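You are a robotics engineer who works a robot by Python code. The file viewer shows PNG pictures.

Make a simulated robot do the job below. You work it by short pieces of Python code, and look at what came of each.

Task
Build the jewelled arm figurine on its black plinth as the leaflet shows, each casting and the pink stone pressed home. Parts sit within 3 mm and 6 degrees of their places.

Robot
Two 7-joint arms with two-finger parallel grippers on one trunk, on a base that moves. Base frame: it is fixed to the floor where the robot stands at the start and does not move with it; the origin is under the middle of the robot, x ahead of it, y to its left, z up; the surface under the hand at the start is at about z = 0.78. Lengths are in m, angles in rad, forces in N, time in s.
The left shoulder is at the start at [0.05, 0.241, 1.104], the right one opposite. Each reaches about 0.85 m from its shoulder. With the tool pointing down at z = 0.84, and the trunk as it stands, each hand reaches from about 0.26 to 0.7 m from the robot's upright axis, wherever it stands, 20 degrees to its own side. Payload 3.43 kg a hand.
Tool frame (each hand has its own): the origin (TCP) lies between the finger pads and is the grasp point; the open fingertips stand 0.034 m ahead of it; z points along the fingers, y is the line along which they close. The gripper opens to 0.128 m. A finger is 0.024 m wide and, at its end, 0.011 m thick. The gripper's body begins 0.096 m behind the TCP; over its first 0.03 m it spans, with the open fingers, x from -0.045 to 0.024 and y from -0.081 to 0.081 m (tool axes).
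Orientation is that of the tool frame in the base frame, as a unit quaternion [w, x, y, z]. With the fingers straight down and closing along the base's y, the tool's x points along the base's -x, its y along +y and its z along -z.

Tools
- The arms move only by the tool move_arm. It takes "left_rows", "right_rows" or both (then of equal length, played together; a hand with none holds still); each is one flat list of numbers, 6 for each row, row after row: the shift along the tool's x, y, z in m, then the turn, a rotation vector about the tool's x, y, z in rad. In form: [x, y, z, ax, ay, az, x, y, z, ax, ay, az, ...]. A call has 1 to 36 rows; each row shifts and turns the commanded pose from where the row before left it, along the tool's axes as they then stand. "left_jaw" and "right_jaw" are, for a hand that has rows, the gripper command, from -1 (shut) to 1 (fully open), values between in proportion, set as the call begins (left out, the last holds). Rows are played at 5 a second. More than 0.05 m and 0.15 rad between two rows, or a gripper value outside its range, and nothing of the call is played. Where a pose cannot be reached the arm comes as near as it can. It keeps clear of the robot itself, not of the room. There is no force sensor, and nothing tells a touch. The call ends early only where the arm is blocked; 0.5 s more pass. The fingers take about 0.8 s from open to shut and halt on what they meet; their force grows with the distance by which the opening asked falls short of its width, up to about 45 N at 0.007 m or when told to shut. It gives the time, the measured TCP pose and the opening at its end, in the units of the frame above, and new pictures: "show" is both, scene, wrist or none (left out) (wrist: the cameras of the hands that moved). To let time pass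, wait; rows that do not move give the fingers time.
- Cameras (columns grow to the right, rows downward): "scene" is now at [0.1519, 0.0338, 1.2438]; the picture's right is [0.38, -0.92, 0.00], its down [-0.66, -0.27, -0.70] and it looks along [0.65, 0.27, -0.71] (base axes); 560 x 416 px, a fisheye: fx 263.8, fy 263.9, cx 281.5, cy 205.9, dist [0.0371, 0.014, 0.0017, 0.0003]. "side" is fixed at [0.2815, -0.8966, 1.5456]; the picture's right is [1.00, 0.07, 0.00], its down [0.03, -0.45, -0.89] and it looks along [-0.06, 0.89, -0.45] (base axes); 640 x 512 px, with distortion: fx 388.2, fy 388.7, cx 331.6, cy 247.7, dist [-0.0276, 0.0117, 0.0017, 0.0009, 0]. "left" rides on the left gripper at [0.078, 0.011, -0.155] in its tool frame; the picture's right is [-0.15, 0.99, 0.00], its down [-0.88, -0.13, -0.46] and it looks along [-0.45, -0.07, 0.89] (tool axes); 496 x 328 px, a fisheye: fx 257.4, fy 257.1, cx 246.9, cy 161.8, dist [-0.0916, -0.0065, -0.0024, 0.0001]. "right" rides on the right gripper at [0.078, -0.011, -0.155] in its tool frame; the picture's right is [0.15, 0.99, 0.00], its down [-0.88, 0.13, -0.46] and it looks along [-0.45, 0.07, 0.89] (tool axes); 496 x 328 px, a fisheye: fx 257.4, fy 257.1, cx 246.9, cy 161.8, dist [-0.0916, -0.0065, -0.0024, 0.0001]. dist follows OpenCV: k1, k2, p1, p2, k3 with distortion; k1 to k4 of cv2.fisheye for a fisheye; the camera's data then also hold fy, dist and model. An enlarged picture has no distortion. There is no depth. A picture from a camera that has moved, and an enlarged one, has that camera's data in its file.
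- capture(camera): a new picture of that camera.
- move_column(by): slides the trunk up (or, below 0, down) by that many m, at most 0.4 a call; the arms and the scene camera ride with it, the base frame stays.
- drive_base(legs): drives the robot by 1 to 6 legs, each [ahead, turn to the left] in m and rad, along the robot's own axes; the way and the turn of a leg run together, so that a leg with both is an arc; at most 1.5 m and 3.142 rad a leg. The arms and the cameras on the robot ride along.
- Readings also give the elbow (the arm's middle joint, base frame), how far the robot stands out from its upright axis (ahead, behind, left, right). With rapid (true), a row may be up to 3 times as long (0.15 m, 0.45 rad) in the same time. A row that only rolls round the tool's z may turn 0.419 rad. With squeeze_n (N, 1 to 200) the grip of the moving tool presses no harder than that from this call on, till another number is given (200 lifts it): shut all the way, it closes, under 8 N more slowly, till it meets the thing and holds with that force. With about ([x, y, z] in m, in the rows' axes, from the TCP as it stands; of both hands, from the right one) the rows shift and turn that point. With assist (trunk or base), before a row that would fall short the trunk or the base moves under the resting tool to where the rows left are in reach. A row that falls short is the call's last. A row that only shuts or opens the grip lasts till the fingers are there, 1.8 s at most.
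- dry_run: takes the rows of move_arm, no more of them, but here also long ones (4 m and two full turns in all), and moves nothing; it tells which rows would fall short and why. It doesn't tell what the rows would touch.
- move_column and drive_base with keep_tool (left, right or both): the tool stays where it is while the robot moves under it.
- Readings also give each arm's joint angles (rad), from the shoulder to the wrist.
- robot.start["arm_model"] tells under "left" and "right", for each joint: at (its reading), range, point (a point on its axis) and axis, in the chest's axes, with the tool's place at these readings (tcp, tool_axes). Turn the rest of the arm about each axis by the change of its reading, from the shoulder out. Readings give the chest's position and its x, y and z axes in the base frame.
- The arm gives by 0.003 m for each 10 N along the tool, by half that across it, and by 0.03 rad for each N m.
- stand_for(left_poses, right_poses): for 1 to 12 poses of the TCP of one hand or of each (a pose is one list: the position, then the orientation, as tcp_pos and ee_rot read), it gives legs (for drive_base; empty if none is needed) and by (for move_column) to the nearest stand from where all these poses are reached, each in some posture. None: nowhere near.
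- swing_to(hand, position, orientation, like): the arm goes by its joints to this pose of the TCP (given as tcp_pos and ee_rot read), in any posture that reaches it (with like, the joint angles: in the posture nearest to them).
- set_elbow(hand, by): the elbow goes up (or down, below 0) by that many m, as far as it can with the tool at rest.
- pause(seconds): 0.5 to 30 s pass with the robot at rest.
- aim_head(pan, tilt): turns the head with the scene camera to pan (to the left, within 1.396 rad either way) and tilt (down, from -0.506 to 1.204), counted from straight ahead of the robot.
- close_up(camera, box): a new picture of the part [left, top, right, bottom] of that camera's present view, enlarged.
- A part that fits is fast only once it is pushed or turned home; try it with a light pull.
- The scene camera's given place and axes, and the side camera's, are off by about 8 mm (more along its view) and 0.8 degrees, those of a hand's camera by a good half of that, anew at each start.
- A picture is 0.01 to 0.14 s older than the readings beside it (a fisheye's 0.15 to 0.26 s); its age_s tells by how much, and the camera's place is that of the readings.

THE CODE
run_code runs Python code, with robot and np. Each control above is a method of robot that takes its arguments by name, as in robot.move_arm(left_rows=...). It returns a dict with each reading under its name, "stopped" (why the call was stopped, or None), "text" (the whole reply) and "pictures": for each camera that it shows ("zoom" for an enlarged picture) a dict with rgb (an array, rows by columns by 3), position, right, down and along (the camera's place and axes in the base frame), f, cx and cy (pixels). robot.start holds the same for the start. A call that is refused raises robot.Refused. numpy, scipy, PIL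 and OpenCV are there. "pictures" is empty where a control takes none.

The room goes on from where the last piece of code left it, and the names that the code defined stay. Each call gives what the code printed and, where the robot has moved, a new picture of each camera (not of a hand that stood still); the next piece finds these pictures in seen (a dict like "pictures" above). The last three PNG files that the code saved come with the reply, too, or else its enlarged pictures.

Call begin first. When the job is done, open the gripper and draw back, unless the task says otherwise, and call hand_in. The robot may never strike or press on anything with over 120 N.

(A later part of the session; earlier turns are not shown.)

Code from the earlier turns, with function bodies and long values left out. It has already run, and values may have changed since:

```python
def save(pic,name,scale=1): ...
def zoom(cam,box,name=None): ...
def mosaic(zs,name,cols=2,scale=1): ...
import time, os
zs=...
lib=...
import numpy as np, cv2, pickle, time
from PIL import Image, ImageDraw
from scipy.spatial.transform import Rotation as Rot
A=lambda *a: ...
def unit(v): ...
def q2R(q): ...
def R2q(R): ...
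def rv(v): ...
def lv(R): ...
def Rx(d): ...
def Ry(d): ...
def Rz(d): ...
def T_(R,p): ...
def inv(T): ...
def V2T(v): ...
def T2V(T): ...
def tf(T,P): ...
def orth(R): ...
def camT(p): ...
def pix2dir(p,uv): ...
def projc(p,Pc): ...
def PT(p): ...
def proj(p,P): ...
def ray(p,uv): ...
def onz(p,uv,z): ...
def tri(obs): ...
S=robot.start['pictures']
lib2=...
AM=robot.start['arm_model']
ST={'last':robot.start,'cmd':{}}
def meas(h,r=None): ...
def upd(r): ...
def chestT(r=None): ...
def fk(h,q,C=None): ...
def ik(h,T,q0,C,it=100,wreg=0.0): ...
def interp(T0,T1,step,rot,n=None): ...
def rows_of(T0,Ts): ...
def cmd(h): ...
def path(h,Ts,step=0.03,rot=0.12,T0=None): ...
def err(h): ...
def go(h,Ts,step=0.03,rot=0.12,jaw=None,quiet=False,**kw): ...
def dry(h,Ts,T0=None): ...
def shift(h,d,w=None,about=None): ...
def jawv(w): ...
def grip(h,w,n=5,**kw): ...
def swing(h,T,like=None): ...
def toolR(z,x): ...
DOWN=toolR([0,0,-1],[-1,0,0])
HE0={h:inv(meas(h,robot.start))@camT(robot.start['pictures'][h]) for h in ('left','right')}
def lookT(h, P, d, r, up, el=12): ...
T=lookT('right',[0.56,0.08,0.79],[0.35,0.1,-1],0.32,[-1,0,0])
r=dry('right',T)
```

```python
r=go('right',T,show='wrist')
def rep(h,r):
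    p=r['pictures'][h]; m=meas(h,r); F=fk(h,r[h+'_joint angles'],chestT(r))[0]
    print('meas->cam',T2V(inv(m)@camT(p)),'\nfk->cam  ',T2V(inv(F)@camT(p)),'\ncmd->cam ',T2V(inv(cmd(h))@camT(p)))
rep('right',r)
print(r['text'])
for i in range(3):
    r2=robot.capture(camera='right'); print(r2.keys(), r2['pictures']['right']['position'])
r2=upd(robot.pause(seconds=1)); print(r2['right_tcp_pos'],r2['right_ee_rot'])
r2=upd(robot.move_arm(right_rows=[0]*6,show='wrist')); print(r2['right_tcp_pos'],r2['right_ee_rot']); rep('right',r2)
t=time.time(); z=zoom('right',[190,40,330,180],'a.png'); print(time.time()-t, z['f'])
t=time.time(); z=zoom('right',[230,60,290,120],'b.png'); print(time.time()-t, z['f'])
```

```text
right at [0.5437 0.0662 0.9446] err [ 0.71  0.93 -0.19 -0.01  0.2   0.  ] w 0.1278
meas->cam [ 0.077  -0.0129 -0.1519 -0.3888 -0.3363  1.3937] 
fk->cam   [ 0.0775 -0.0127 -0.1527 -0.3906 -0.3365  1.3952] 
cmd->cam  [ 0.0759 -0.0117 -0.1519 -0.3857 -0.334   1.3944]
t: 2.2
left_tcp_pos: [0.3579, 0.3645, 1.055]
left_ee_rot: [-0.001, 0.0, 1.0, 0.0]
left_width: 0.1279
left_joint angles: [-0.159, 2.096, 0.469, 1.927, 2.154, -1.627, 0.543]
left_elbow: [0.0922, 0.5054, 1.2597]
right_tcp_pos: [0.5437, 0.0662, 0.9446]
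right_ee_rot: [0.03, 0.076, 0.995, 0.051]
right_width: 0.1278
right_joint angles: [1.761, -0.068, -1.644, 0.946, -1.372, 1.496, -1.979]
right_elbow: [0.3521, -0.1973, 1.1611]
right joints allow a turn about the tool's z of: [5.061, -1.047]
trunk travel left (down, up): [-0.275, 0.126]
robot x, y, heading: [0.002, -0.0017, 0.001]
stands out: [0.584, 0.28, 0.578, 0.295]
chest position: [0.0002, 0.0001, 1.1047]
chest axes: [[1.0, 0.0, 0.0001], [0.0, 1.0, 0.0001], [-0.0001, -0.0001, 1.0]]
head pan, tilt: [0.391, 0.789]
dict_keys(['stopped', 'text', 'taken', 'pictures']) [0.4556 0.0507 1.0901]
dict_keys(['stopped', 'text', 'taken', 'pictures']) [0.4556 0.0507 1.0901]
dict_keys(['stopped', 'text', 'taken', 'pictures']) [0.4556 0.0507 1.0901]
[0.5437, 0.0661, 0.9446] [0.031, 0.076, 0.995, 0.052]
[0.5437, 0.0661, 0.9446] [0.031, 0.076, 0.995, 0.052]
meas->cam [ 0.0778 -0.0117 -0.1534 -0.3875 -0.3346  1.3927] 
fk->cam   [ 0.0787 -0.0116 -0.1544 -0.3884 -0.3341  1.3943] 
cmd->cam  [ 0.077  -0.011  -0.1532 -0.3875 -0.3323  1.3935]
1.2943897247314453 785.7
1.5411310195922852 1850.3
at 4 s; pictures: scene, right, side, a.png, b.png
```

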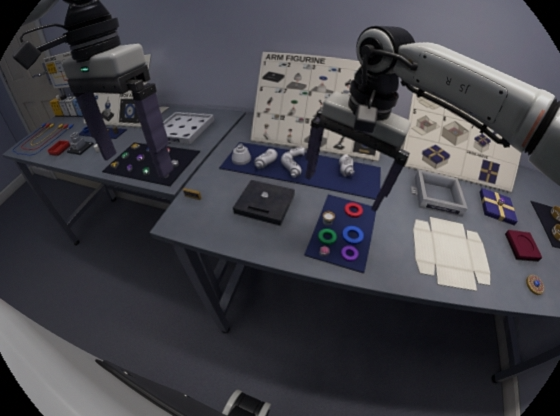

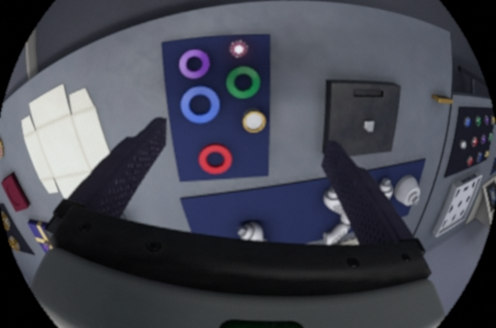

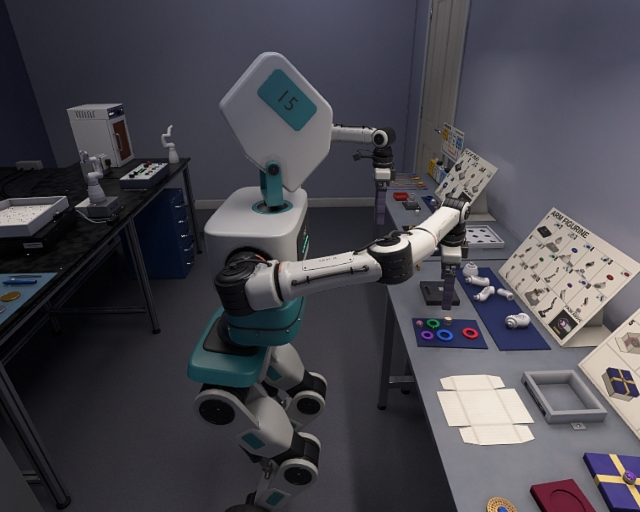

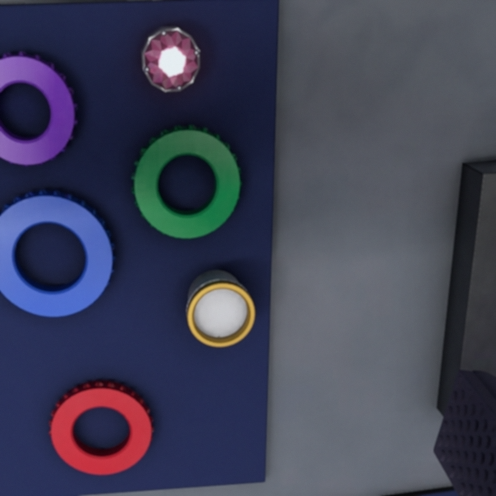

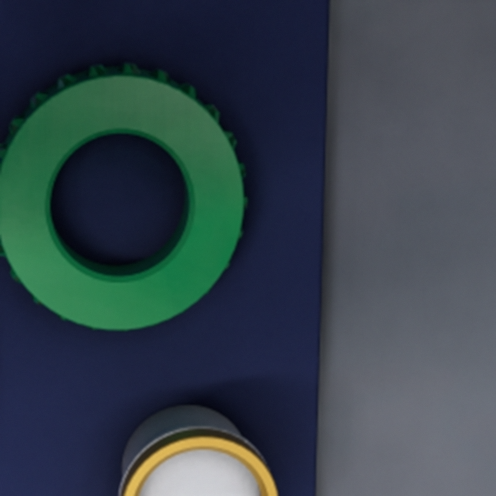

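```python
T0=cmd('right').copy()
for d in [(0.002,0,0),(-0.002,0,0),(0,0.002,0),(0,-0.002,0),(0,0,0.002),(0,0,-0.002),(0.0005,0,0),(-0.0005,0,0),(0,0,0),(0,0,0)]:
    r=go('right',shift('right',d),quiet=True,show='wrist')
    p=r['pictures']['right']; F=fk('right',r['right_joint angles'],chestT(r))[0]
    print(d,'meas-cmd',err('right').round(2),'fk-cmd',((F[:3,3]-cmd('right')[:3,3])*1000).round(2),'cam',(T2V(inv(cmd('right'))@camT(p))*1000).round(1), 'L',r['left_tcp_pos'], r['chest position'])
```

```text
(0.002, 0, 0) meas-cmd [ 0.91  0.03 -2.79  0.1   0.18  0.24] fk-cmd [ 1.87  0.21 -1.53] cam [  75.6  -11.7 -152.1 -388.7 -334.5 1393.4] L [0.358, 0.3646, 1.0548] [0.0003, 0.0002, 1.1047]
(-0.002, 0, 0) meas-cmd [ 0.71  1.03 -0.99  0.09  0.07  0.12] fk-cmd [ 1.01  0.96 -1.26] cam [  76.1  -11.2 -152.9 -387.3 -335.8 1392.9] L [0.3579, 0.3645, 1.0549] [0.0003, 0.0002, 1.1047]
(0, 0.002, 0) meas-cmd [ 0.51 -0.47 -1.49  0.09  0.07  0.12] fk-cmd [ 0.64  0.02 -1.37] cam [  75.2  -13.3 -153.2 -388.9 -334.2 1393.4] L [0.358, 0.3646, 1.0548] [0.0003, 0.0002, 1.1047]
(0, -0.002, 0) meas-cmd [ 0.31  0.43 -1.89  0.09  0.07  0.12] fk-cmd [ 1.55  0.67 -1.18] cam [  76.4  -11.5 -152.8 -389.7 -333.4 1395.5] L [0.358, 0.3646, 1.0548] [0.0003, 0.0002, 1.1047]
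(0, 0, 0.002) meas-cmd [ 1.31 -0.17 -2.19  0.09  0.07  0.12] fk-cmd [ 0.27  0.07 -0.69] cam [  77.6  -10.9 -153.8 -390.  -334.7 1392.2] L [0.3579, 0.3646, 1.0549] [0.0002, 0.0002, 1.1047]
(0, 0, -0.002) meas-cmd [-0.89  1.33 -0.79 -0.02  0.19  0.24] fk-cmd [-0.21  2.18 -0.12] cam [  76.8  -11.1 -153.7 -388.8 -331.8 1392.3] L [0.358, 0.3645, 1.0548] [0.0003, 0.0002, 1.1047]
(0.0005, 0, 0) meas-cmd [ 0.91  0.43 -1.59 -0.01  0.2   0.12] fk-cmd [ 0.35  0.92 -2.36] cam [  75.9  -11.8 -152.7 -388.  -334.8 1394.3] L [0.358, 0.3646, 1.0548] [0.0003, 0.0003, 1.1047]
(-0.0005, 0, 0) meas-cmd [ 1.11  0.13 -1.19  0.09  0.19  0.24] fk-cmd [ 0.63  0.99 -0.86] cam [  75.7  -12.  -153.1 -388.3 -334.9 1394.1] L [0.358, 0.3646, 1.0548] [0.0003, 0.0002, 1.1047]
(0, 0, 0) meas-cmd [ 1.11  0.03 -1.09  0.09  0.07  0.12] fk-cmd [ 0.63  0.99 -0.86] cam [  75.6  -12.1 -153.2 -388.4 -335.  1394.2] L [0.358, 0.3646, 1.0548] [0.0003, 0.0002, 1.1047]
(0, 0, 0) meas-cmd [ 1.21  0.03 -1.09  0.09  0.07  0.12] fk-cmd [ 0.9   0.84 -0.79] cam [  76.2  -11.3 -154.1 -388.2 -333.  1395.1] L [0.358, 0.3646, 1.0548] [0.0003, 0.0002, 1.1047]
at 8 s; pictures: scene, side
```

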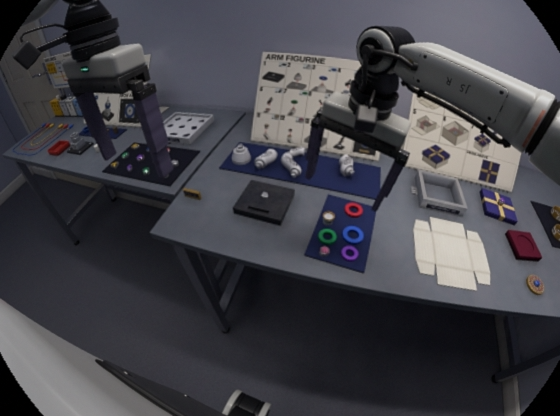

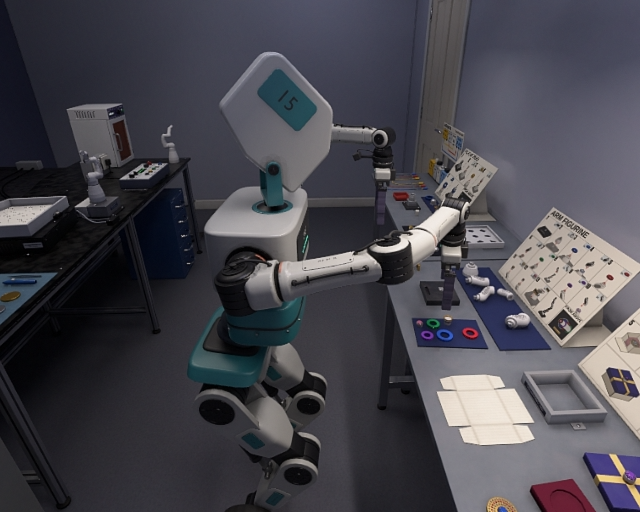

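```python
lib3 = r'''
GP=np.array([[x,y,0.034] for x in(-.012,.012) for y in(-.075,.075)]+[[x,y,z] for x in(-.045,.024) for y in(-.085,.085) for z in (-.096,-.13)]+[[x,y,z] for x in(.06,.105) for y in(-.035,.035) for z in(-.14,-.18)]+[[x,y,-.24] for x in(-.045,.045) for y in(-.045,.045)])
def lowest(Ts): return min(tf(T,GP)[:,2].min() for T in Ts)
INTR={c:{k:v for k,v in robot.start['pictures'][c].items() if k in('f','fy','cx','cy','dist','model')} for c in('left','right','scene','side')}
SIZE={'left':(496,328),'right':(496,328),'scene':(560,416),'side':(640,512)}
HE={h:HE0[h].copy() for h in HE0}
def save(pic,name,scale=1):
    im=Image.fromarray(pic['rgb']) if isinstance(pic,dict) else pic
    if scale!=1: im=im.resize((int(im.width*scale),int(im.height*scale)),Image.LANCZOS)
    im.save(name)
def zoomP(cam,Tc,P,rad=0.0,minpx=55):
    P=np.atleast_2d(P); P=np.concatenate([P+rad*s*Tc[:3,i] for i in (0,1) for s in(-1,1)])
    uv=projc(INTR[cam],tf(inv(Tc),P)); lo=uv.min(0);hi=uv.max(0); c=(lo+hi)/2; hw=np.maximum((hi-lo)/2,minpx/2)
    W,H=SIZE[cam]; b=[max(0,c[0]-hw[0]),max(0,c[1]-hw[1]),min(W,c[0]+hw[0]),min(H,c[1]+hw[1])]
    if b[2]-b[0]<12 or b[3]-b[1]<12: return None
    z=robot.close_up(camera=cam,box=[float(x) for x in b])['pictures']['zoom']; z['T']=Tc.copy(); z['cam']=cam; return z
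def snap(h,targets,Tc=None):
    Tc=cmd(h)@HE[h] if Tc is None else Tc
    full=robot.capture(camera=h)['pictures'][h]; full['T']=Tc.copy()
    tiles=[zoomP(h,Tc,P,rad) for P,rad in targets]
    r=ST['last']
    return dict(cam=h,T=Tc,full=full,tiles=[t for t in tiles if t is not None],cmd=cmd(h).copy(),meas=meas(h),fk=fk(h,r[h+'_joint angles'],chestT())[0],q=r[h+'_joint angles'],rep=camT(full),t=r['t'])
'''
open('lib3.py','w').write(lib3); exec(lib3)
P=[0.57,0.15,0.79]
specs=[((0.3,0.15,-1),0.30,(-1,0,0)),((0.9,0.4,-1),0.34,(-1,0,0)),((0.35,0.8,-1),0.32,(-1,-0.3,0)),((0.3,-0.25,-1),0.32,(-1,0.6,0)),((0.25,0.3,-1),0.28,(0,1,0)),((0.3,1.0,-0.7),0.32,(0,0,1)),((0.9,0.6,-0.8),0.32,(0,0,1)),((0.4,0.1,-1),0.30,(1,0,0)),((0.6,0.4,-1),0.36,(0.5,-1,0))]
TsR=[lookT('right',P,d,r,u,el=14) for d,r,u in specs]
prev=cmd('right'); q=ST['last']['right_joint angles']
for T in TsR:
    Ps=interp(prev,T,0.03,0.12); prev=T
    for t in Ps: q,e=ik('right',t,q,chestT())
    print(T[:3,3],'low',round(lowest(Ps),3),q.round(2),round(e,4))
print(dry('right',TsR)['text'])
```

```text
[0.5712 0.13   0.9284] low 0.883 [ 1.68 -0.37 -1.57  0.43 -1.43  1.49 -2.19] 0.0052
[0.49   0.0914 0.9384] low 0.874 [ 1.79  0.2  -1.7   1.76 -1.89  1.11 -1.22] 0.0
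[0.5675 0.0593 0.9207] low 0.849 [ 1.55  0.25 -1.5   1.16 -1.25  1.12 -2.4 ] 0.0
[0.5606 0.1676 0.9479] low 0.855 [ 1.69 -0.37 -1.48  0.59 -1.69  1.65 -1.42] 0.0671
[0.547  0.0789 0.8851] low 0.838 [ 1.51  0.26 -1.54  1.4  -1.62  1.01 -0.35] 0.0
[0.5275 0.0056 0.8417] low 0.808 [ 0.91  0.67 -1.21  1.6  -1.17  0.51 -0.86] 0.0
[0.4473 0.0673 0.8486] low 0.809 [-0.28 -0.37 -0.33  2.12 -2.83  0.9  -0.58] 0.0436
[0.4825 0.1384 0.8985] low 0.817 [ 1.1  -0.21 -1.18  1.53 -2.72  1.82  1.5 ] 0.0
[0.4554 0.1226 0.9491] low 0.851 [ 1.1  -0.21 -1.08  1.71 -2.74  1.98  2.61] 0.0
right hand would fall short: row 1, 4, 5 (row 1: the arm would meet the robot's body; short by 0.018 m and 0.017 rad; another posture of the arm reaches the last pose; with assist the robot looks for a place from which the rows are in reach)
at 8 s; pictures: scene, side
```

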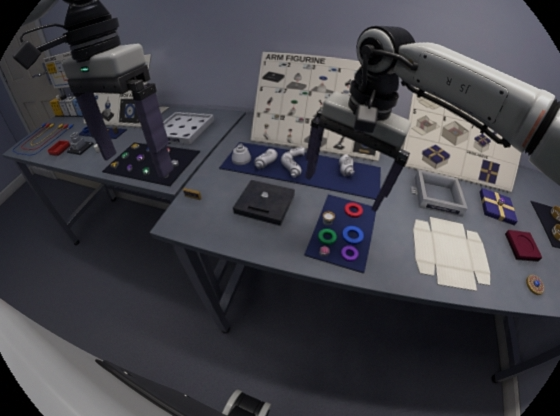

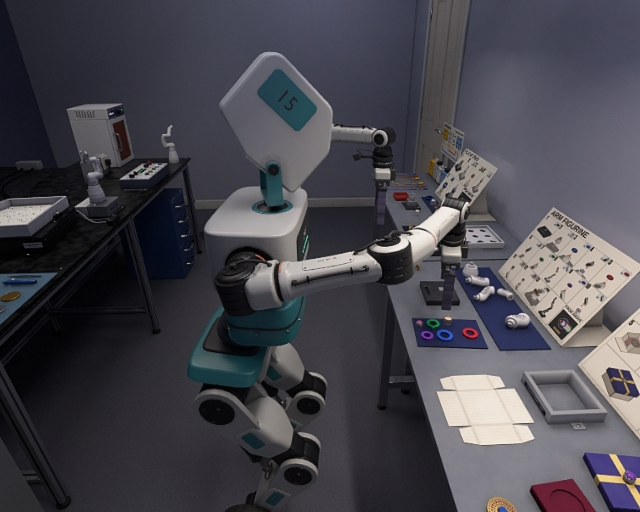

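```python
zs=[zoom('side',[170,270,430,512])]
r=upd(robot.aim_head(pan=0.2,tilt=1.2)); s2=r['pictures']['scene']; save(s2,'b.png',1.6); save(zs[0],'a.png',1.3)
print({k:v for k,v in s2.items() if k!='rgb'})
print('leg foot',onz(S['scene'],[(226,332),(505,400)],0), onz(S['side'],[(383,409)],0))
print('table front edge',onz(S['scene'],[(150,233),(250,259),(350,281),(560,315)],0.78),onz(S['side'],[(385,282),(420,400),(453,511)],0.78))
print('back table',onz(S['side'],[(188,157),(125,200),(0,330)],0.78))
```

```text
{'position': array([0.1286, 0.0119, 1.2133]), 'right': array([ 0.1982, -0.9802,  0.    ]), 'down': array([-0.9132, -0.1847, -0.3632]), 'along': array([ 0.356 ,  0.072 , -0.9317]), 'f': 263.8, 'cx': 281.5, 'cy': 205.9, 'fy': 263.9, 'dist': array([0.0371, 0.014 , 0.0017, 0.0003]), 'model': 'fisheye', 'age_s': 0.223}
leg foot [[ 0.4107  0.4266  0.    ]
 [ 0.4774 -1.0097  0.    ]] [[0.4407 0.4455 0.    ]]
table front edge [[ 0.3717  0.4681  0.78  ]
 [ 0.4081  0.2107  0.78  ]
 [ 0.4345  0.002   0.78  ]
 [ 0.4918 -0.5462  0.78  ]] [[ 0.3967  0.3498  0.78  ]
 [ 0.453  -0.1985  0.78  ]
 [ 0.48   -0.4587  0.78  ]]
back table [[-1.1201  2.2037  0.78  ]
 [-1.0742  1.1604  0.78  ]
 [-0.8181 -0.0167  0.78  ]]
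at 10 s; pictures: scene, side, b.png, a.png
```

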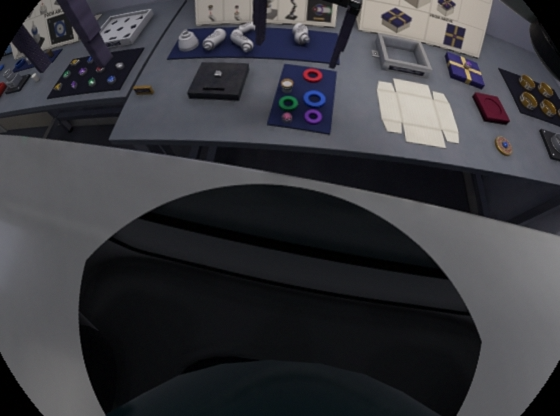

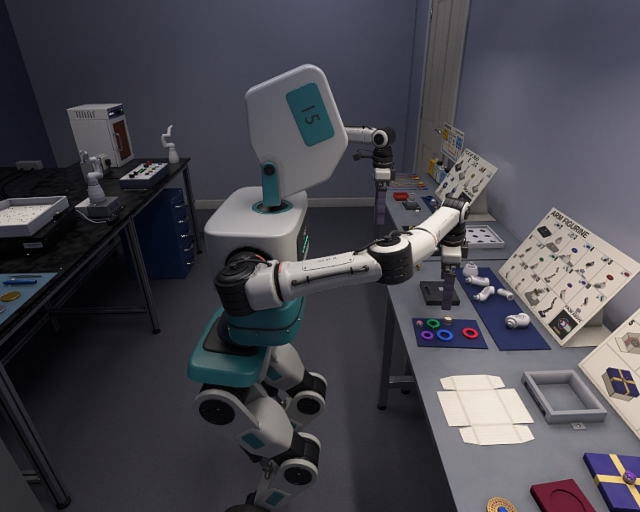

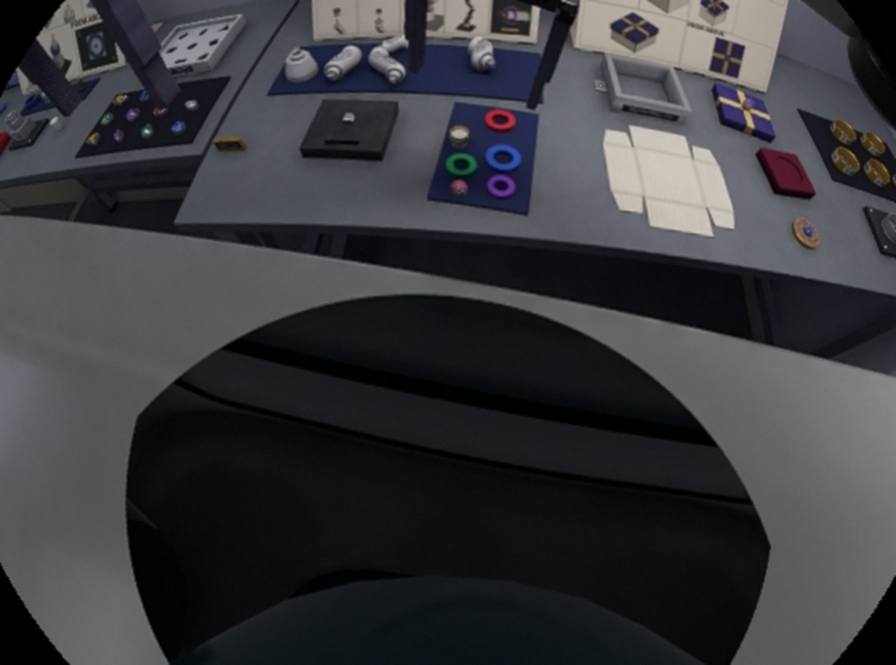

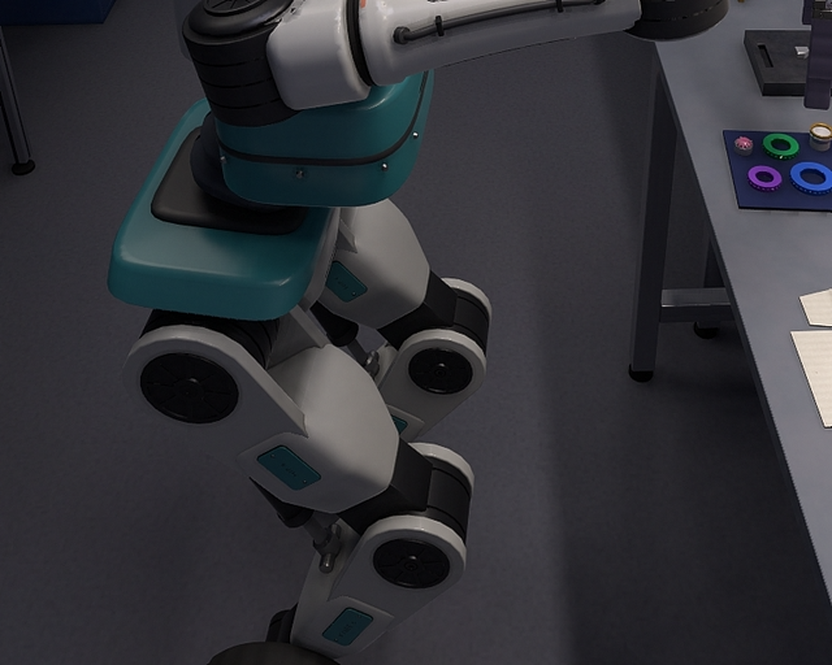

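```python
r=upd(robot.aim_head(pan=0.391,tilt=0.75))
def check(h,Ts):
    prev=cmd(h); q=ST['last'][h+'_joint angles']
    for T in Ts:
        Ps=interp(prev,T,0.03,0.12); prev=T
        for t in Ps: q,e=ik(h,t,q,chestT())
        print(T[:3,3],'low',round(lowest(Ps),3),q.round(2),round(e,4))
    print(dry(h,Ts)['text'])
P=[0.56,0.08,0.79]
specs=[((0.9,0.6,-1),0.36,(-1,0,0)),((0.35,0.8,-1),0.36,(-1,-0.3,0)),((0.4,0.0,-1),0.33,(-1,0.5,0)),((0.25,0.3,-1),0.31,(0,1,0)),((0.3,0.9,-0.9),0.36,(0,0,1)),((0.6,0.5,-1),0.36,(0,0,1)),((0.25,0.2,-1),0.33,(1,0,0)),((0.3,0.5,-1),0.36,(0.6,-1,0))]
TsR=[lookT('right',P,d,r,u,el=12) for d,r,u in specs]
check('right',TsR)
```

```text
[ 0.4702 -0.0088  0.9394] low 0.868 [ 1.73  0.65 -1.67  2.05 -1.83  0.95 -1.36] 0.0
[ 0.5419 -0.0342  0.9478] low 0.87 [ 1.63  0.53 -1.55  1.38 -1.12  1.18 -2.45] 0.0
[0.5287 0.064  0.9524] low 0.88 [ 1.89  0.01 -1.79  1.18 -1.27  1.33 -1.39] 0.0
[0.5299 0.0065 0.9134] low 0.866 [ 1.78  0.49 -1.85  1.62 -1.31  0.8  -0.44] 0.0
[ 0.5089 -0.0756  0.897 ] low 0.861 [ 1.37  0.97 -1.62  1.82 -0.94  0.48 -0.77] 0.0
[ 0.4482 -0.0141  0.9201] low 0.864 [ 1.47  0.74 -1.64  2.33 -2.55  1.02  1.31] 0.0
[0.4873 0.05   0.9364] low 0.878 [ 1.55  0.22 -1.44  1.8  -2.07  1.51  1.77] 0.0
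[0.4888 0.0238 0.9633] low 0.882 [ 1.45  0.28 -1.22  1.8  -2.02  1.63  2.6 ] 0.0
every row is in reach
at 11 s; pictures: scene, side
```

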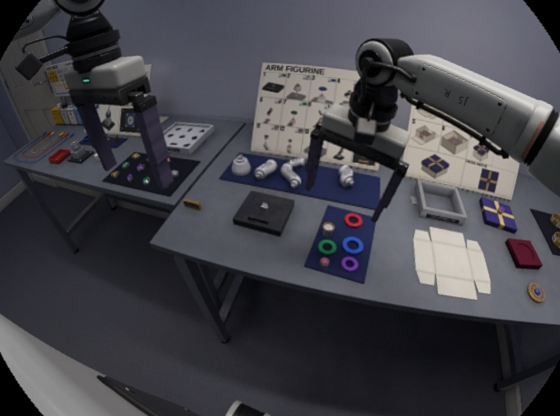

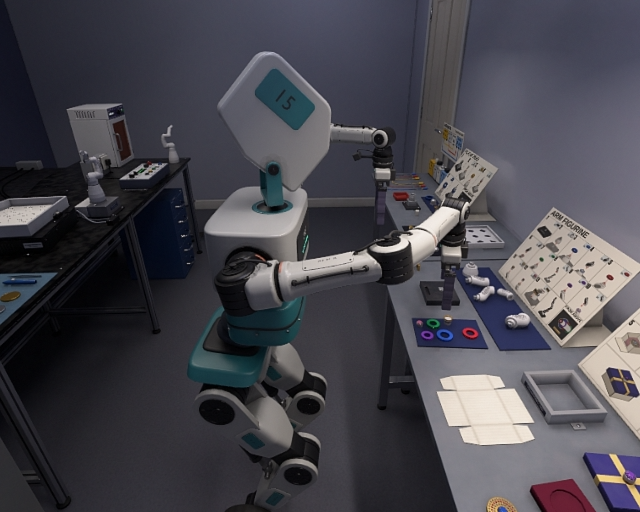

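```python
PL=A(0.57,0.235,0.795)
TG=[(PL,0.10),(A(0.51,0.05,0.785),0.085),(A(0.605,0.06,0.785),0.085),(A(0.77,0.33,0.79),0.11),(A(0.80,0.08,0.79),0.11)]
VR=[snap('right',TG)]
for T in TsR:
    go('right',T); upd(robot.pause(seconds=0.5)); VR.append(snap('right',TG))
mosaic([v['full'] for v in VR],'a.png',cols=3)
```

```text
right at [ 0.4705 -0.0082  0.9374] err [ 0.31  0.56 -1.99  0.1  -0.23 -0.  ] w 0.1278
right at [ 0.5437 -0.0328  0.9457] err [ 1.84  1.37 -2.09  0.02  0.16  0.34] w 0.1278
right at [0.5272 0.0644 0.9492] err [-1.47  0.37 -3.22  0.01 -0.19 -0.1 ] w 0.1278
right at [0.5293 0.0061 0.9115] err [-0.63 -0.42 -1.85  0.37  0.05  0.17] w 0.1278
right at [ 0.508  -0.0747  0.8967] err [-0.93  0.88 -0.3  -0.05 -0.14  0.14] w 0.1278
right at [ 0.4481 -0.0148  0.9182] err [-0.15 -0.7  -1.87  0.11 -0.2   0.19] w 0.1278
right at [0.4878 0.0489 0.934 ] err [ 0.54 -1.06 -2.37  0.11  0.02  0.25] w 0.1278
right at [0.4875 0.0238 0.962 ] err [-1.27  0.   -1.29 -0.1  -0.06 -0.23] w 0.1278
at 29 s; pictures: scene, right, side, a.png
```

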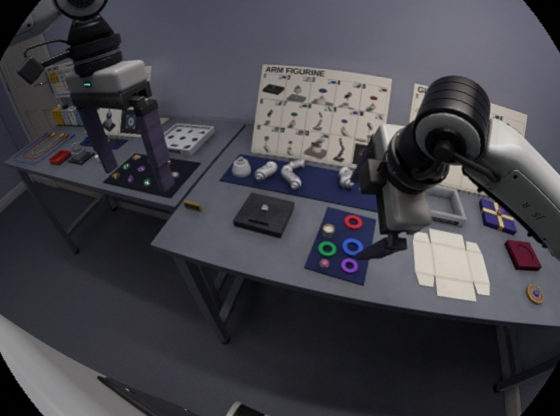

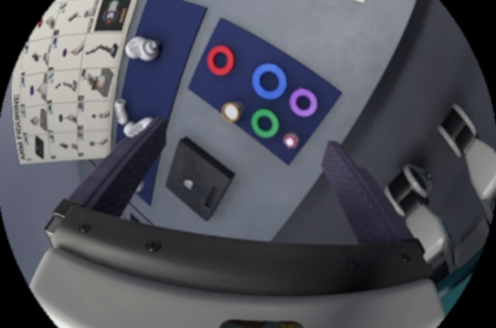

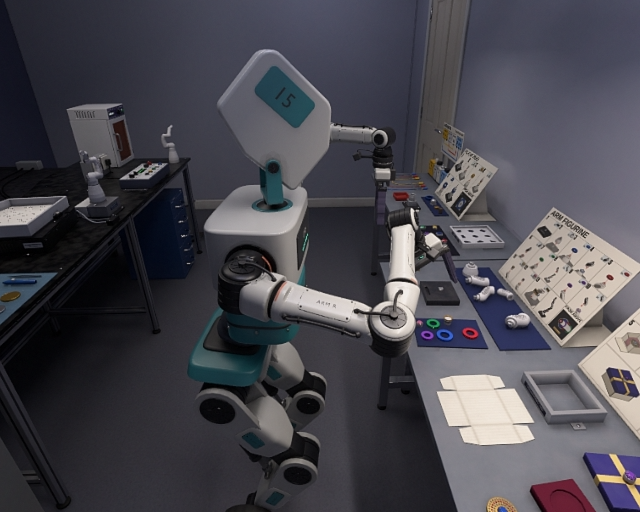

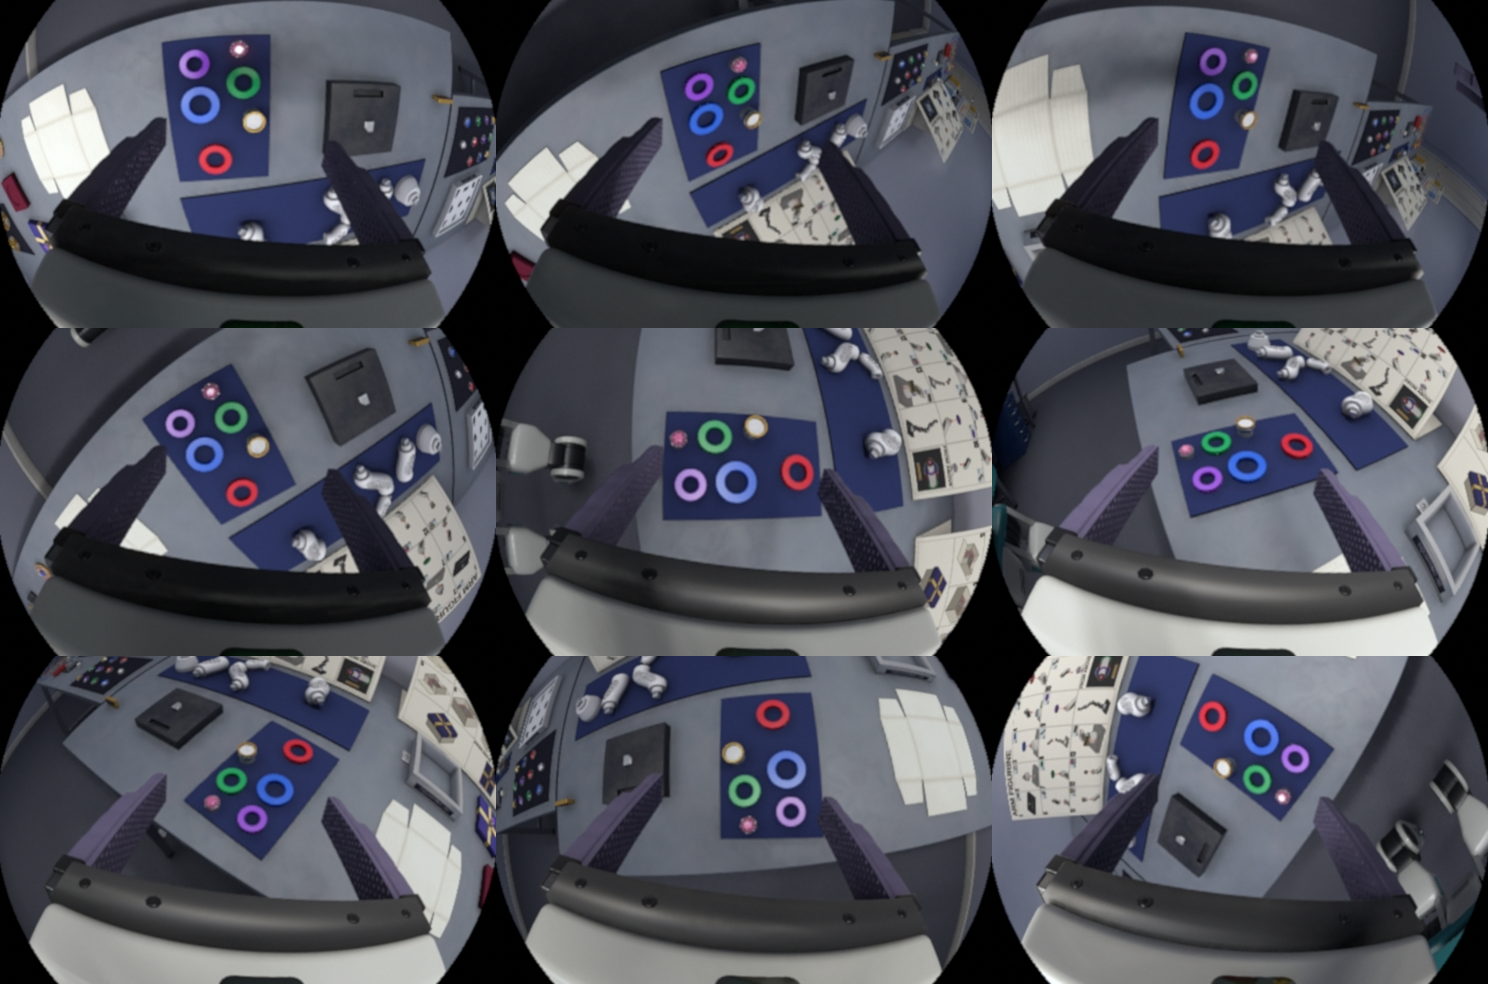

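```python
Tp=[T_(Rz(-150)@DOWN,[0.47,-0.08,0.98]),T_(Rz(-60)@DOWN,[0.45,-0.2,0.98]),T_(DOWN,[0.42,-0.27,0.98])]
check('right',Tp)
go('right',Tp)
print(ST['last']['text'])
P=[0.57,0.18,0.79]
specs=[((0.55,-0.2,-1),0.33,(-1,0,0)),((0.35,-0.7,-1),0.35,(-1,0.3,0)),((0.45,0.15,-1),0.33,(-1,-0.6,0)),((0.25,-0.3,-1),0.31,(0,-1,0)),((0.3,-0.9,-0.9),0.36,(0,0,1)),((0.6,-0.3,-1),0.36,(0,0,1)),((0.2,0.1,-1),0.33,(1,0,0)),((0.3,-0.3,-1),0.36,(0.6,1,0))]
TsL=[lookT('left',P,d,r,u,el=12) for d,r,u in specs]
check('left',TsL)
```

```text
[ 0.47 -0.08  0.98] low 0.901 [ 1.58  0.37 -1.24  1.55 -1.57  1.91  0.66] 0.0
[ 0.45 -0.2   0.98] low 0.946 [ 1.53  0.72 -1.16  1.77 -1.53  1.95 -1.04] 0.0
[ 0.42 -0.27  0.98] low 0.946 [ 1.48  0.95 -1.1   1.9  -1.49  1.97 -2.19] 0.0
every row is in reach
right at [ 0.4208 -0.2711  0.977 ] err [ 0.8  -1.1  -3.   -0.11 -0.46  0.23] w 0.1278
t: 37.2
left_tcp_pos: [0.3589, 0.3655, 1.0549]
left_ee_rot: [-0.001, 0.0, 1.0, 0.0]
left_width: 0.1279
left_joint angles: [-0.159, 2.094, 0.466, 1.93, 2.152, -1.625, 0.545]
left_elbow: [0.0927, 0.5056, 1.2654]
right_tcp_pos: [0.4208, -0.2711, 0.977]
right_ee_rot: [0.004, -0.002, 1.0, -0.001]
right_width: 0.1278
right_joint angles: [1.665, 0.998, -1.337, 1.908, -1.419, 1.845, -2.21]
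right_elbow: [0.2346, -0.4908, 1.1292]
right joints allow a turn about the tool's z of: [5.236, -0.698]
trunk travel left (down, up): [-0.28, 0.121]
robot x, y, heading: [0.002, -0.0017, 0.001]
stands out: [0.467, 0.28, 0.579, 0.558]
chest position: [0.0007, -0.0, 1.1051]
chest axes: [[1.0, 0.0, 0.0], [0.0, 1.0, 0.0], [0.0, 0.0, 1.0]]
head pan, tilt: [0.391, 0.752]
[0.5246 0.2104 0.9441] low 0.892 [-0.78  2.5   0.66  1.73  2.17 -0.88  0.84] 0.0
[0.5525 0.2767 0.9445] low 0.876 [-1.11  2.32  0.91  1.22  2.52 -1.26  0.03] 0.0
[0.5314 0.1755 0.9488] low 0.879 [-1.11  2.54  1.17  1.63  1.78 -1.32  1.65] 0.0
[0.5402 0.2523 0.9109] low 0.864 [-1.12  2.16  0.93  1.56  2.31 -0.92  1.89] 0.0
[0.5193 0.3333 0.8955] low 0.859 [-1.12  1.85  0.78  1.5   2.83 -0.97  1.64] 0.0348
[0.4499 0.2405 0.9283] low 0.863 [-0.37  2.54 -0.12  2.42  2.63  0.36  2.84] 0.0
[0.5049 0.1655 0.9392] low 0.89 [-0.49  2.54  0.06  2.11  2.83 -0.07  2.97] 0.162
[0.4985 0.2037 0.9676] low 0.901 [ 0.59  2.54 -1.06  2.48  2.83 -0.29  2.97] 0.3374
left hand would fall short: row 5, 7, 8 (row 5: joint 1, 5 at its end (1 is at the shoulder); short by 0.026 m and 0.192 rad; another posture of the arm reaches the last pose; with assist the robot looks for a place from which the rows are in reach)
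at 37 s; pictures: scene, right, side
```

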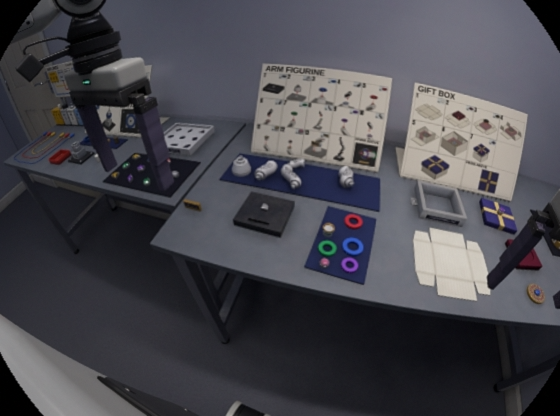

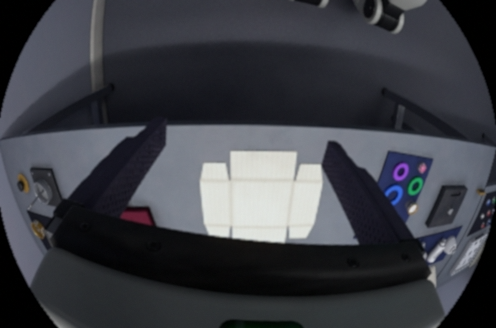

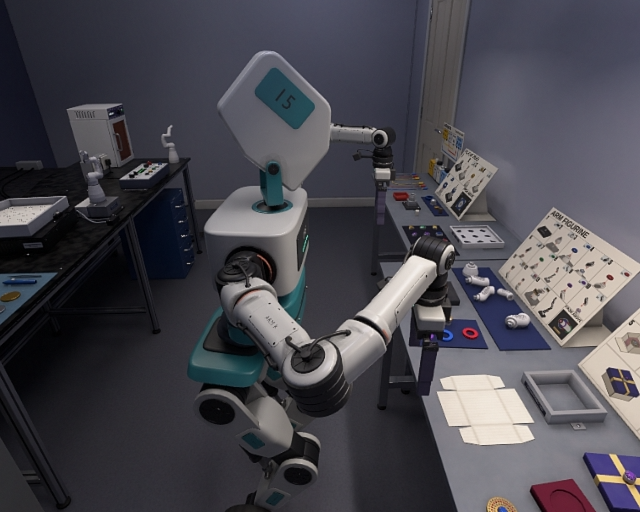

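```python
go('left',T_(DOWN,[0.42,0.33,1.0]))
r=upd(robot.set_elbow(hand='left',by=-0.15)); print(r['text']); print(err('left'))
check('left',TsL)
```

```text
left at [0.4206 0.3298 0.9999] err [ 0.6  -0.2  -0.1   0.11  0.34  0.23] w 0.1279
t: 39.9
left_tcp_pos: [0.4204, 0.3301, 0.9999]
left_ee_rot: [0.001, 0.0, 1.0, 0.0]
left_width: 0.1279
left_joint angles: [-1.159, 2.019, 1.468, 1.845, 1.817, -1.78, 0.74]
left_elbow: [0.1887, 0.5127, 1.1706]
left hand out of reach, approached as far as the arm can: row 1
right_tcp_pos: [0.4223, -0.2713, 0.977]
right_ee_rot: [0.002, -0.001, 1.0, 0.0]
right_width: 0.1278
right_joint angles: [1.658, 1.0, -1.34, 1.911, -1.426, 1.838, -2.204]
right_elbow: [0.2314, -0.4925, 1.1303]
trunk travel left (down, up): [-0.28, 0.121]
robot x, y, heading: [0.002, -0.0017, 0.001]
stands out: [0.468, 0.28, 0.576, 0.558]
chest position: [0.0, -0.0011, 1.1088]
chest axes: [[1.0, 0.0, -0.0001], [0.0, 1.0, 0.0], [0.0001, 0.0, 1.0]]
head pan, tilt: [0.391, 0.752]
[ 0.4     0.1    -0.1     0.     -0.1146  0.    ]
[0.5246 0.2104 0.9441] low 0.892 [-1.12  2.3   1.16  1.73  1.81 -1.16  0.99] 0.0
[0.5525 0.2767 0.9445] low 0.876 [-1.12  2.32  0.91  1.22  2.51 -1.26  0.02] 0.0
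[0.5314 0.1755 0.9488] low 0.879 [-1.11  2.54  1.16  1.63  1.78 -1.31  1.65] 0.0
[0.5402 0.2523 0.9109] low 0.864 [-1.12  2.16  0.92  1.56  2.33 -0.91  1.88] 0.0
[0.5193 0.3333 0.8955] low 0.859 [-1.12  1.85  0.77  1.5   2.83 -0.96  1.64] 0.0368
[0.4499 0.2405 0.9283] low 0.863 [-0.38  2.54 -0.12  2.41  2.61  0.37  2.85] 0.0
[0.5049 0.1655 0.9392] low 0.89 [-0.5   2.54  0.06  2.11  2.83 -0.06  2.97] 0.161
[0.4985 0.2037 0.9676] low 0.901 [ 0.59  2.54 -1.06  2.48  2.83 -0.29  2.97] 0.3371
left hand would fall short: row 5, 7, 8 (row 5: joint 1, 5 at its end (1 is at the shoulder); short by 0.025 m and 0.192 rad; another posture of the arm reaches the last pose; with assist the robot looks for a place from which the rows are in reach)
at 40 s; pictures: scene, left, side
```

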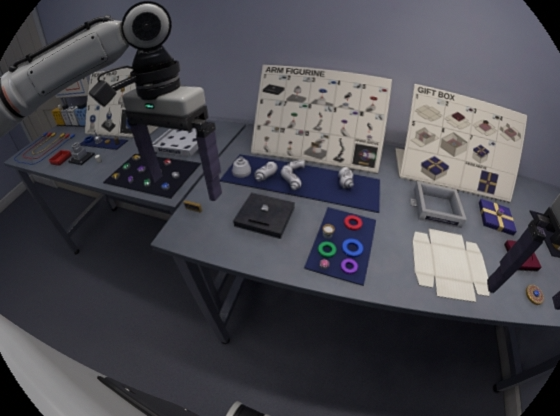

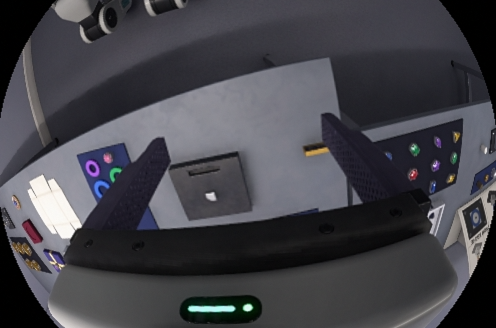

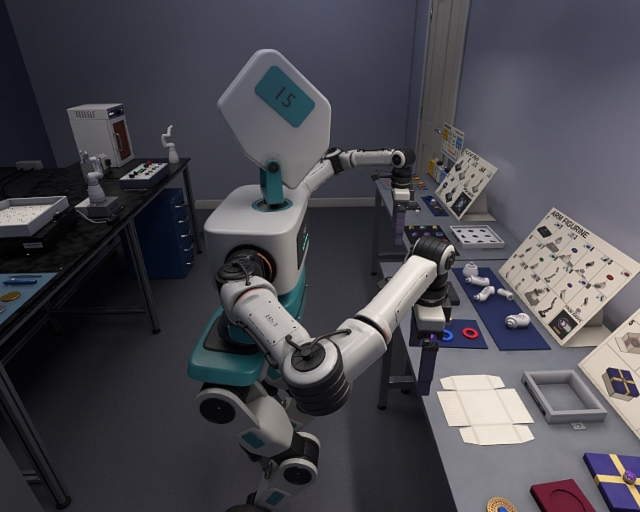

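```python
Tt=T_(DOWN,[0.40,0.36,1.0])
qt,e=ik('left',Tt,[1.7,1.1,-1.4,1.85,1.75,-1.8,0.75],chestT()); print(qt,e)
q0=A(ST['last']['left_joint angles'])
for s in np.linspace(0,1,9):
    Tq,pts,_=fk('left',q0+(qt-q0)*s,chestT()); print(round(s,2),Tq[:3,3],'low',round(lowest([Tq]),3),'elbow',pts[3])
```

```text
[ 1.7579  1.228  -1.3777  1.8842  1.7521 -1.9002  0.6926] 1.099883625617199e-07
0.0 [0.4195 0.3282 0.999 ] low 0.965 elbow [0.1903 0.5109 1.1678]
0.12 [0.4015 0.394  1.0189] low 0.979 elbow [0.1439 0.5253 1.1886]
0.25 [0.3756 0.4427 1.0233] low 0.984 elbow [0.1008 0.537  1.1846]
0.38 [0.3541 0.4668 1.0114] low 0.976 elbow [0.072  0.5454 1.1619]
0.5 [0.3465 0.4651 0.9913] low 0.952 elbow [0.0641 0.5496 1.1311]
0.62 [0.3539 0.4429 0.9747] low 0.93 elbow [0.0777 0.5495 1.1044]
0.75 [0.3701 0.4098 0.97  ] low 0.924 elbow [0.1071 0.545  1.0928]
0.88 [0.3871 0.3783 0.979 ] low 0.936 elbow [0.1419 0.5368 1.103 ]
1.0 [0.4  0.36 1.  ] low 0.966 elbow [0.1699 0.5254 1.1355]
at 40 s; pictures: none, as the robot has not moved
```

```python
r=swing('left',Tt,like=qt); print(r['text'])
P=[0.57,0.18,0.79]
specs=[((0.55,-0.2,-1),0.33,(-1,0,0)),((0.35,-0.55,-1),0.35,(-1,0.3,0)),((0.45,0.15,-1),0.33,(-1,-0.6,0)),((0.45,-0.1,-1),0.33,(0,-1,0)),((0.7,-0.3,-1),0.35,(-0.4,1,0)),((0.35,0.1,-1),0.33,(0.6,1,0)),((0.2,0.1,-1),0.33,(1,0,0)),((0.75,0.1,-1),0.38,(1,0,0))]
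TsL=[lookT('left',P,d,r,u,el=12) for d,r,u in specs]
check('left',TsL)
```

```text
left swung; err [0.6  0.   0.5  0.11 0.23 0.  ] q [1.658, 1.218, -1.274, 1.89, 1.724, -1.923, 0.703]
t: 45.9
left_tcp_pos: [0.4006, 0.36, 1.0005]
left_ee_rot: [-0.002, 0.0, 1.0, 0.001]
left_width: 0.1279
left_joint angles: [1.658, 1.218, -1.274, 1.89, 1.724, -1.923, 0.703]
left_elbow: [0.1735, 0.5267, 1.1328]
right_tcp_pos: [0.4224, -0.2712, 0.9774]
right_ee_rot: [0.002, -0.001, 1.0, 0.0]
right_width: 0.1278
right_joint angles: [1.628, 0.998, -1.318, 1.916, -1.442, 1.841, -2.203]
right_elbow: [0.2314, -0.4925, 1.1303]
trunk travel left (down, up): [-0.28, 0.121]
robot x, y, heading: [0.002, -0.0017, 0.001]
stands out: [0.467, 0.28, 0.591, 0.558]
chest position: [-0.0008, -0.0, 1.115]
chest axes: [[1.0, 0.0, -0.0001], [0.0, 1.0, 0.0], [0.0001, 0.0, 1.0]]
head pan, tilt: [0.391, 0.752]
[0.5246 0.2104 0.9441] low 0.892 [ 1.51  0.87 -1.32  1.73  1.52 -1.48  1.03] 0.0
[0.549  0.2588 0.9539] low 0.891 [ 1.48  0.86 -1.24  1.32  1.81 -1.57  0.37] 0.0
[0.5314 0.1755 0.9488] low 0.893 [ 1.62  0.65 -1.43  1.63  1.46 -1.63  1.67] 0.0
[0.5064 0.229  0.9324] low 0.872 [ 1.38  1.13 -1.27  1.96  1.5  -1.17  2.45] 0.0
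[0.4747 0.1911 0.9459] low 0.871 [ 1.64  0.9  -1.52  2.19  1.16 -1.5   0.21] 0.0
[0.5017 0.1354 0.9317] low 0.872 [ 1.75  0.43 -1.72  1.87  1.2  -1.72 -0.49] 0.0
[0.5049 0.1655 0.9392] low 0.877 [ 1.84  0.69 -1.77  1.99  1.27 -1.43 -1.69] 0.0
[0.4168 0.1657 0.9367] low 0.902 [ 2.06  0.56 -2.18  2.48  0.75 -1.48 -0.97] 0.0266
left hand would fall short: row 8 (row 8: joint 4 at its end (1 is at the shoulder); short by 0.016 m and 0.087 rad; the last pose is in reach with the trunk moved by 0.1 m; with assist the robot looks for a place from which the rows are in reach)
at 46 s; pictures: scene, left, side
```

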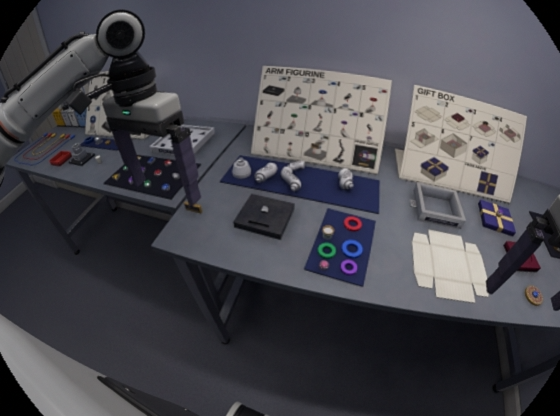

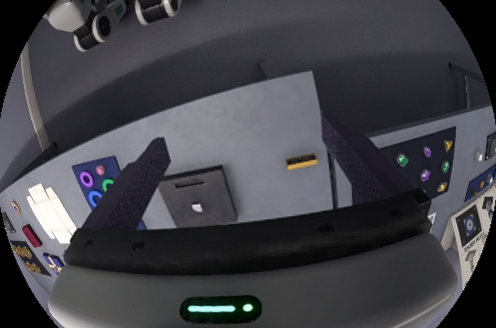

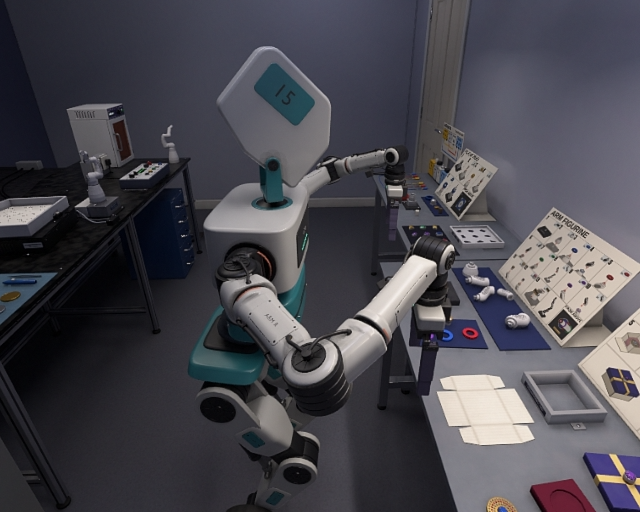

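```python
TsL[-1]=lookT('left',[0.62,0.26,0.79],(0.6,-0.1,-1),0.34,(1,0,0),el=8)
check('left',TsL)
NP=A(0.51,0.44,0.79)
TGL=TG[:4]+[(NP,0.05)]
VL=[snap('left',TGL)]
for T in TsL:
    go('left',T); upd(robot.pause(seconds=0.5)); VL.append(snap('left',TGL))
mosaic([v['full'] for v in VL],'a.png',cols=3)
pickle.dump((VR,VL),open('calviews.pkl','wb'))
```

```text
[0.5246 0.2104 0.9441] low 0.892 [ 1.51  0.87 -1.32  1.73  1.52 -1.48  1.03] 0.0
[0.549  0.2588 0.9539] low 0.891 [ 1.48  0.86 -1.24  1.32  1.81 -1.57  0.37] 0.0
[0.5314 0.1755 0.9488] low 0.893 [ 1.62  0.65 -1.43  1.63  1.46 -1.63  1.67] 0.0
[0.5064 0.229  0.9324] low 0.872 [ 1.38  1.13 -1.27  1.96  1.5  -1.17  2.45] 0.0
[0.4747 0.1911 0.9459] low 0.871 [ 1.64  0.9  -1.52  2.19  1.16 -1.5   0.21] 0.0
[0.5017 0.1354 0.9317] low 0.872 [ 1.75  0.43 -1.72  1.87  1.2  -1.72 -0.49] 0.0
[0.5049 0.1655 0.9392] low 0.877 [ 1.84  0.69 -1.77  1.99  1.27 -1.43 -1.69] 0.0
[0.5146 0.2736 0.9217] low 0.875 [ 1.69  1.26 -1.87  2.28  0.64 -0.98 -1.6 ] 0.0
every row is in reach
left at [0.5249 0.2093 0.9424] err [ 0.29 -1.12 -1.67  0.35  0.07 -0.19] w 0.1279
left at [0.5489 0.2591 0.9564] err [-0.08  0.3   2.5  -0.27  0.12  0.03] w 0.1279
left at [0.5328 0.1748 0.9488] err [ 1.37 -0.65  0.01  0.28 -0.22  0.45] w 0.1279
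left at [0.5084 0.2273 0.9332] err [ 2.05 -1.67  0.81 -0.02 -0.08 -0.04] w 0.1279
left at [0.4751 0.1908 0.9451] err [ 0.45 -0.34 -0.78  0.21 -0.09 -0.16] w 0.1279
left at [0.5013 0.1351 0.9314] err [-0.38 -0.28 -0.25 -0.09  0.28  0.  ] w 0.1279
left at [0.5046 0.166  0.9389] err [-0.28  0.53 -0.34  0.02  0.39 -0.07] w 0.1279
left at [0.5133 0.273  0.9208] err [-1.26 -0.57 -0.95 -0.15  0.09 -0.1 ] w 0.1279
at 68 s; pictures: scene, left, side, a.png
```

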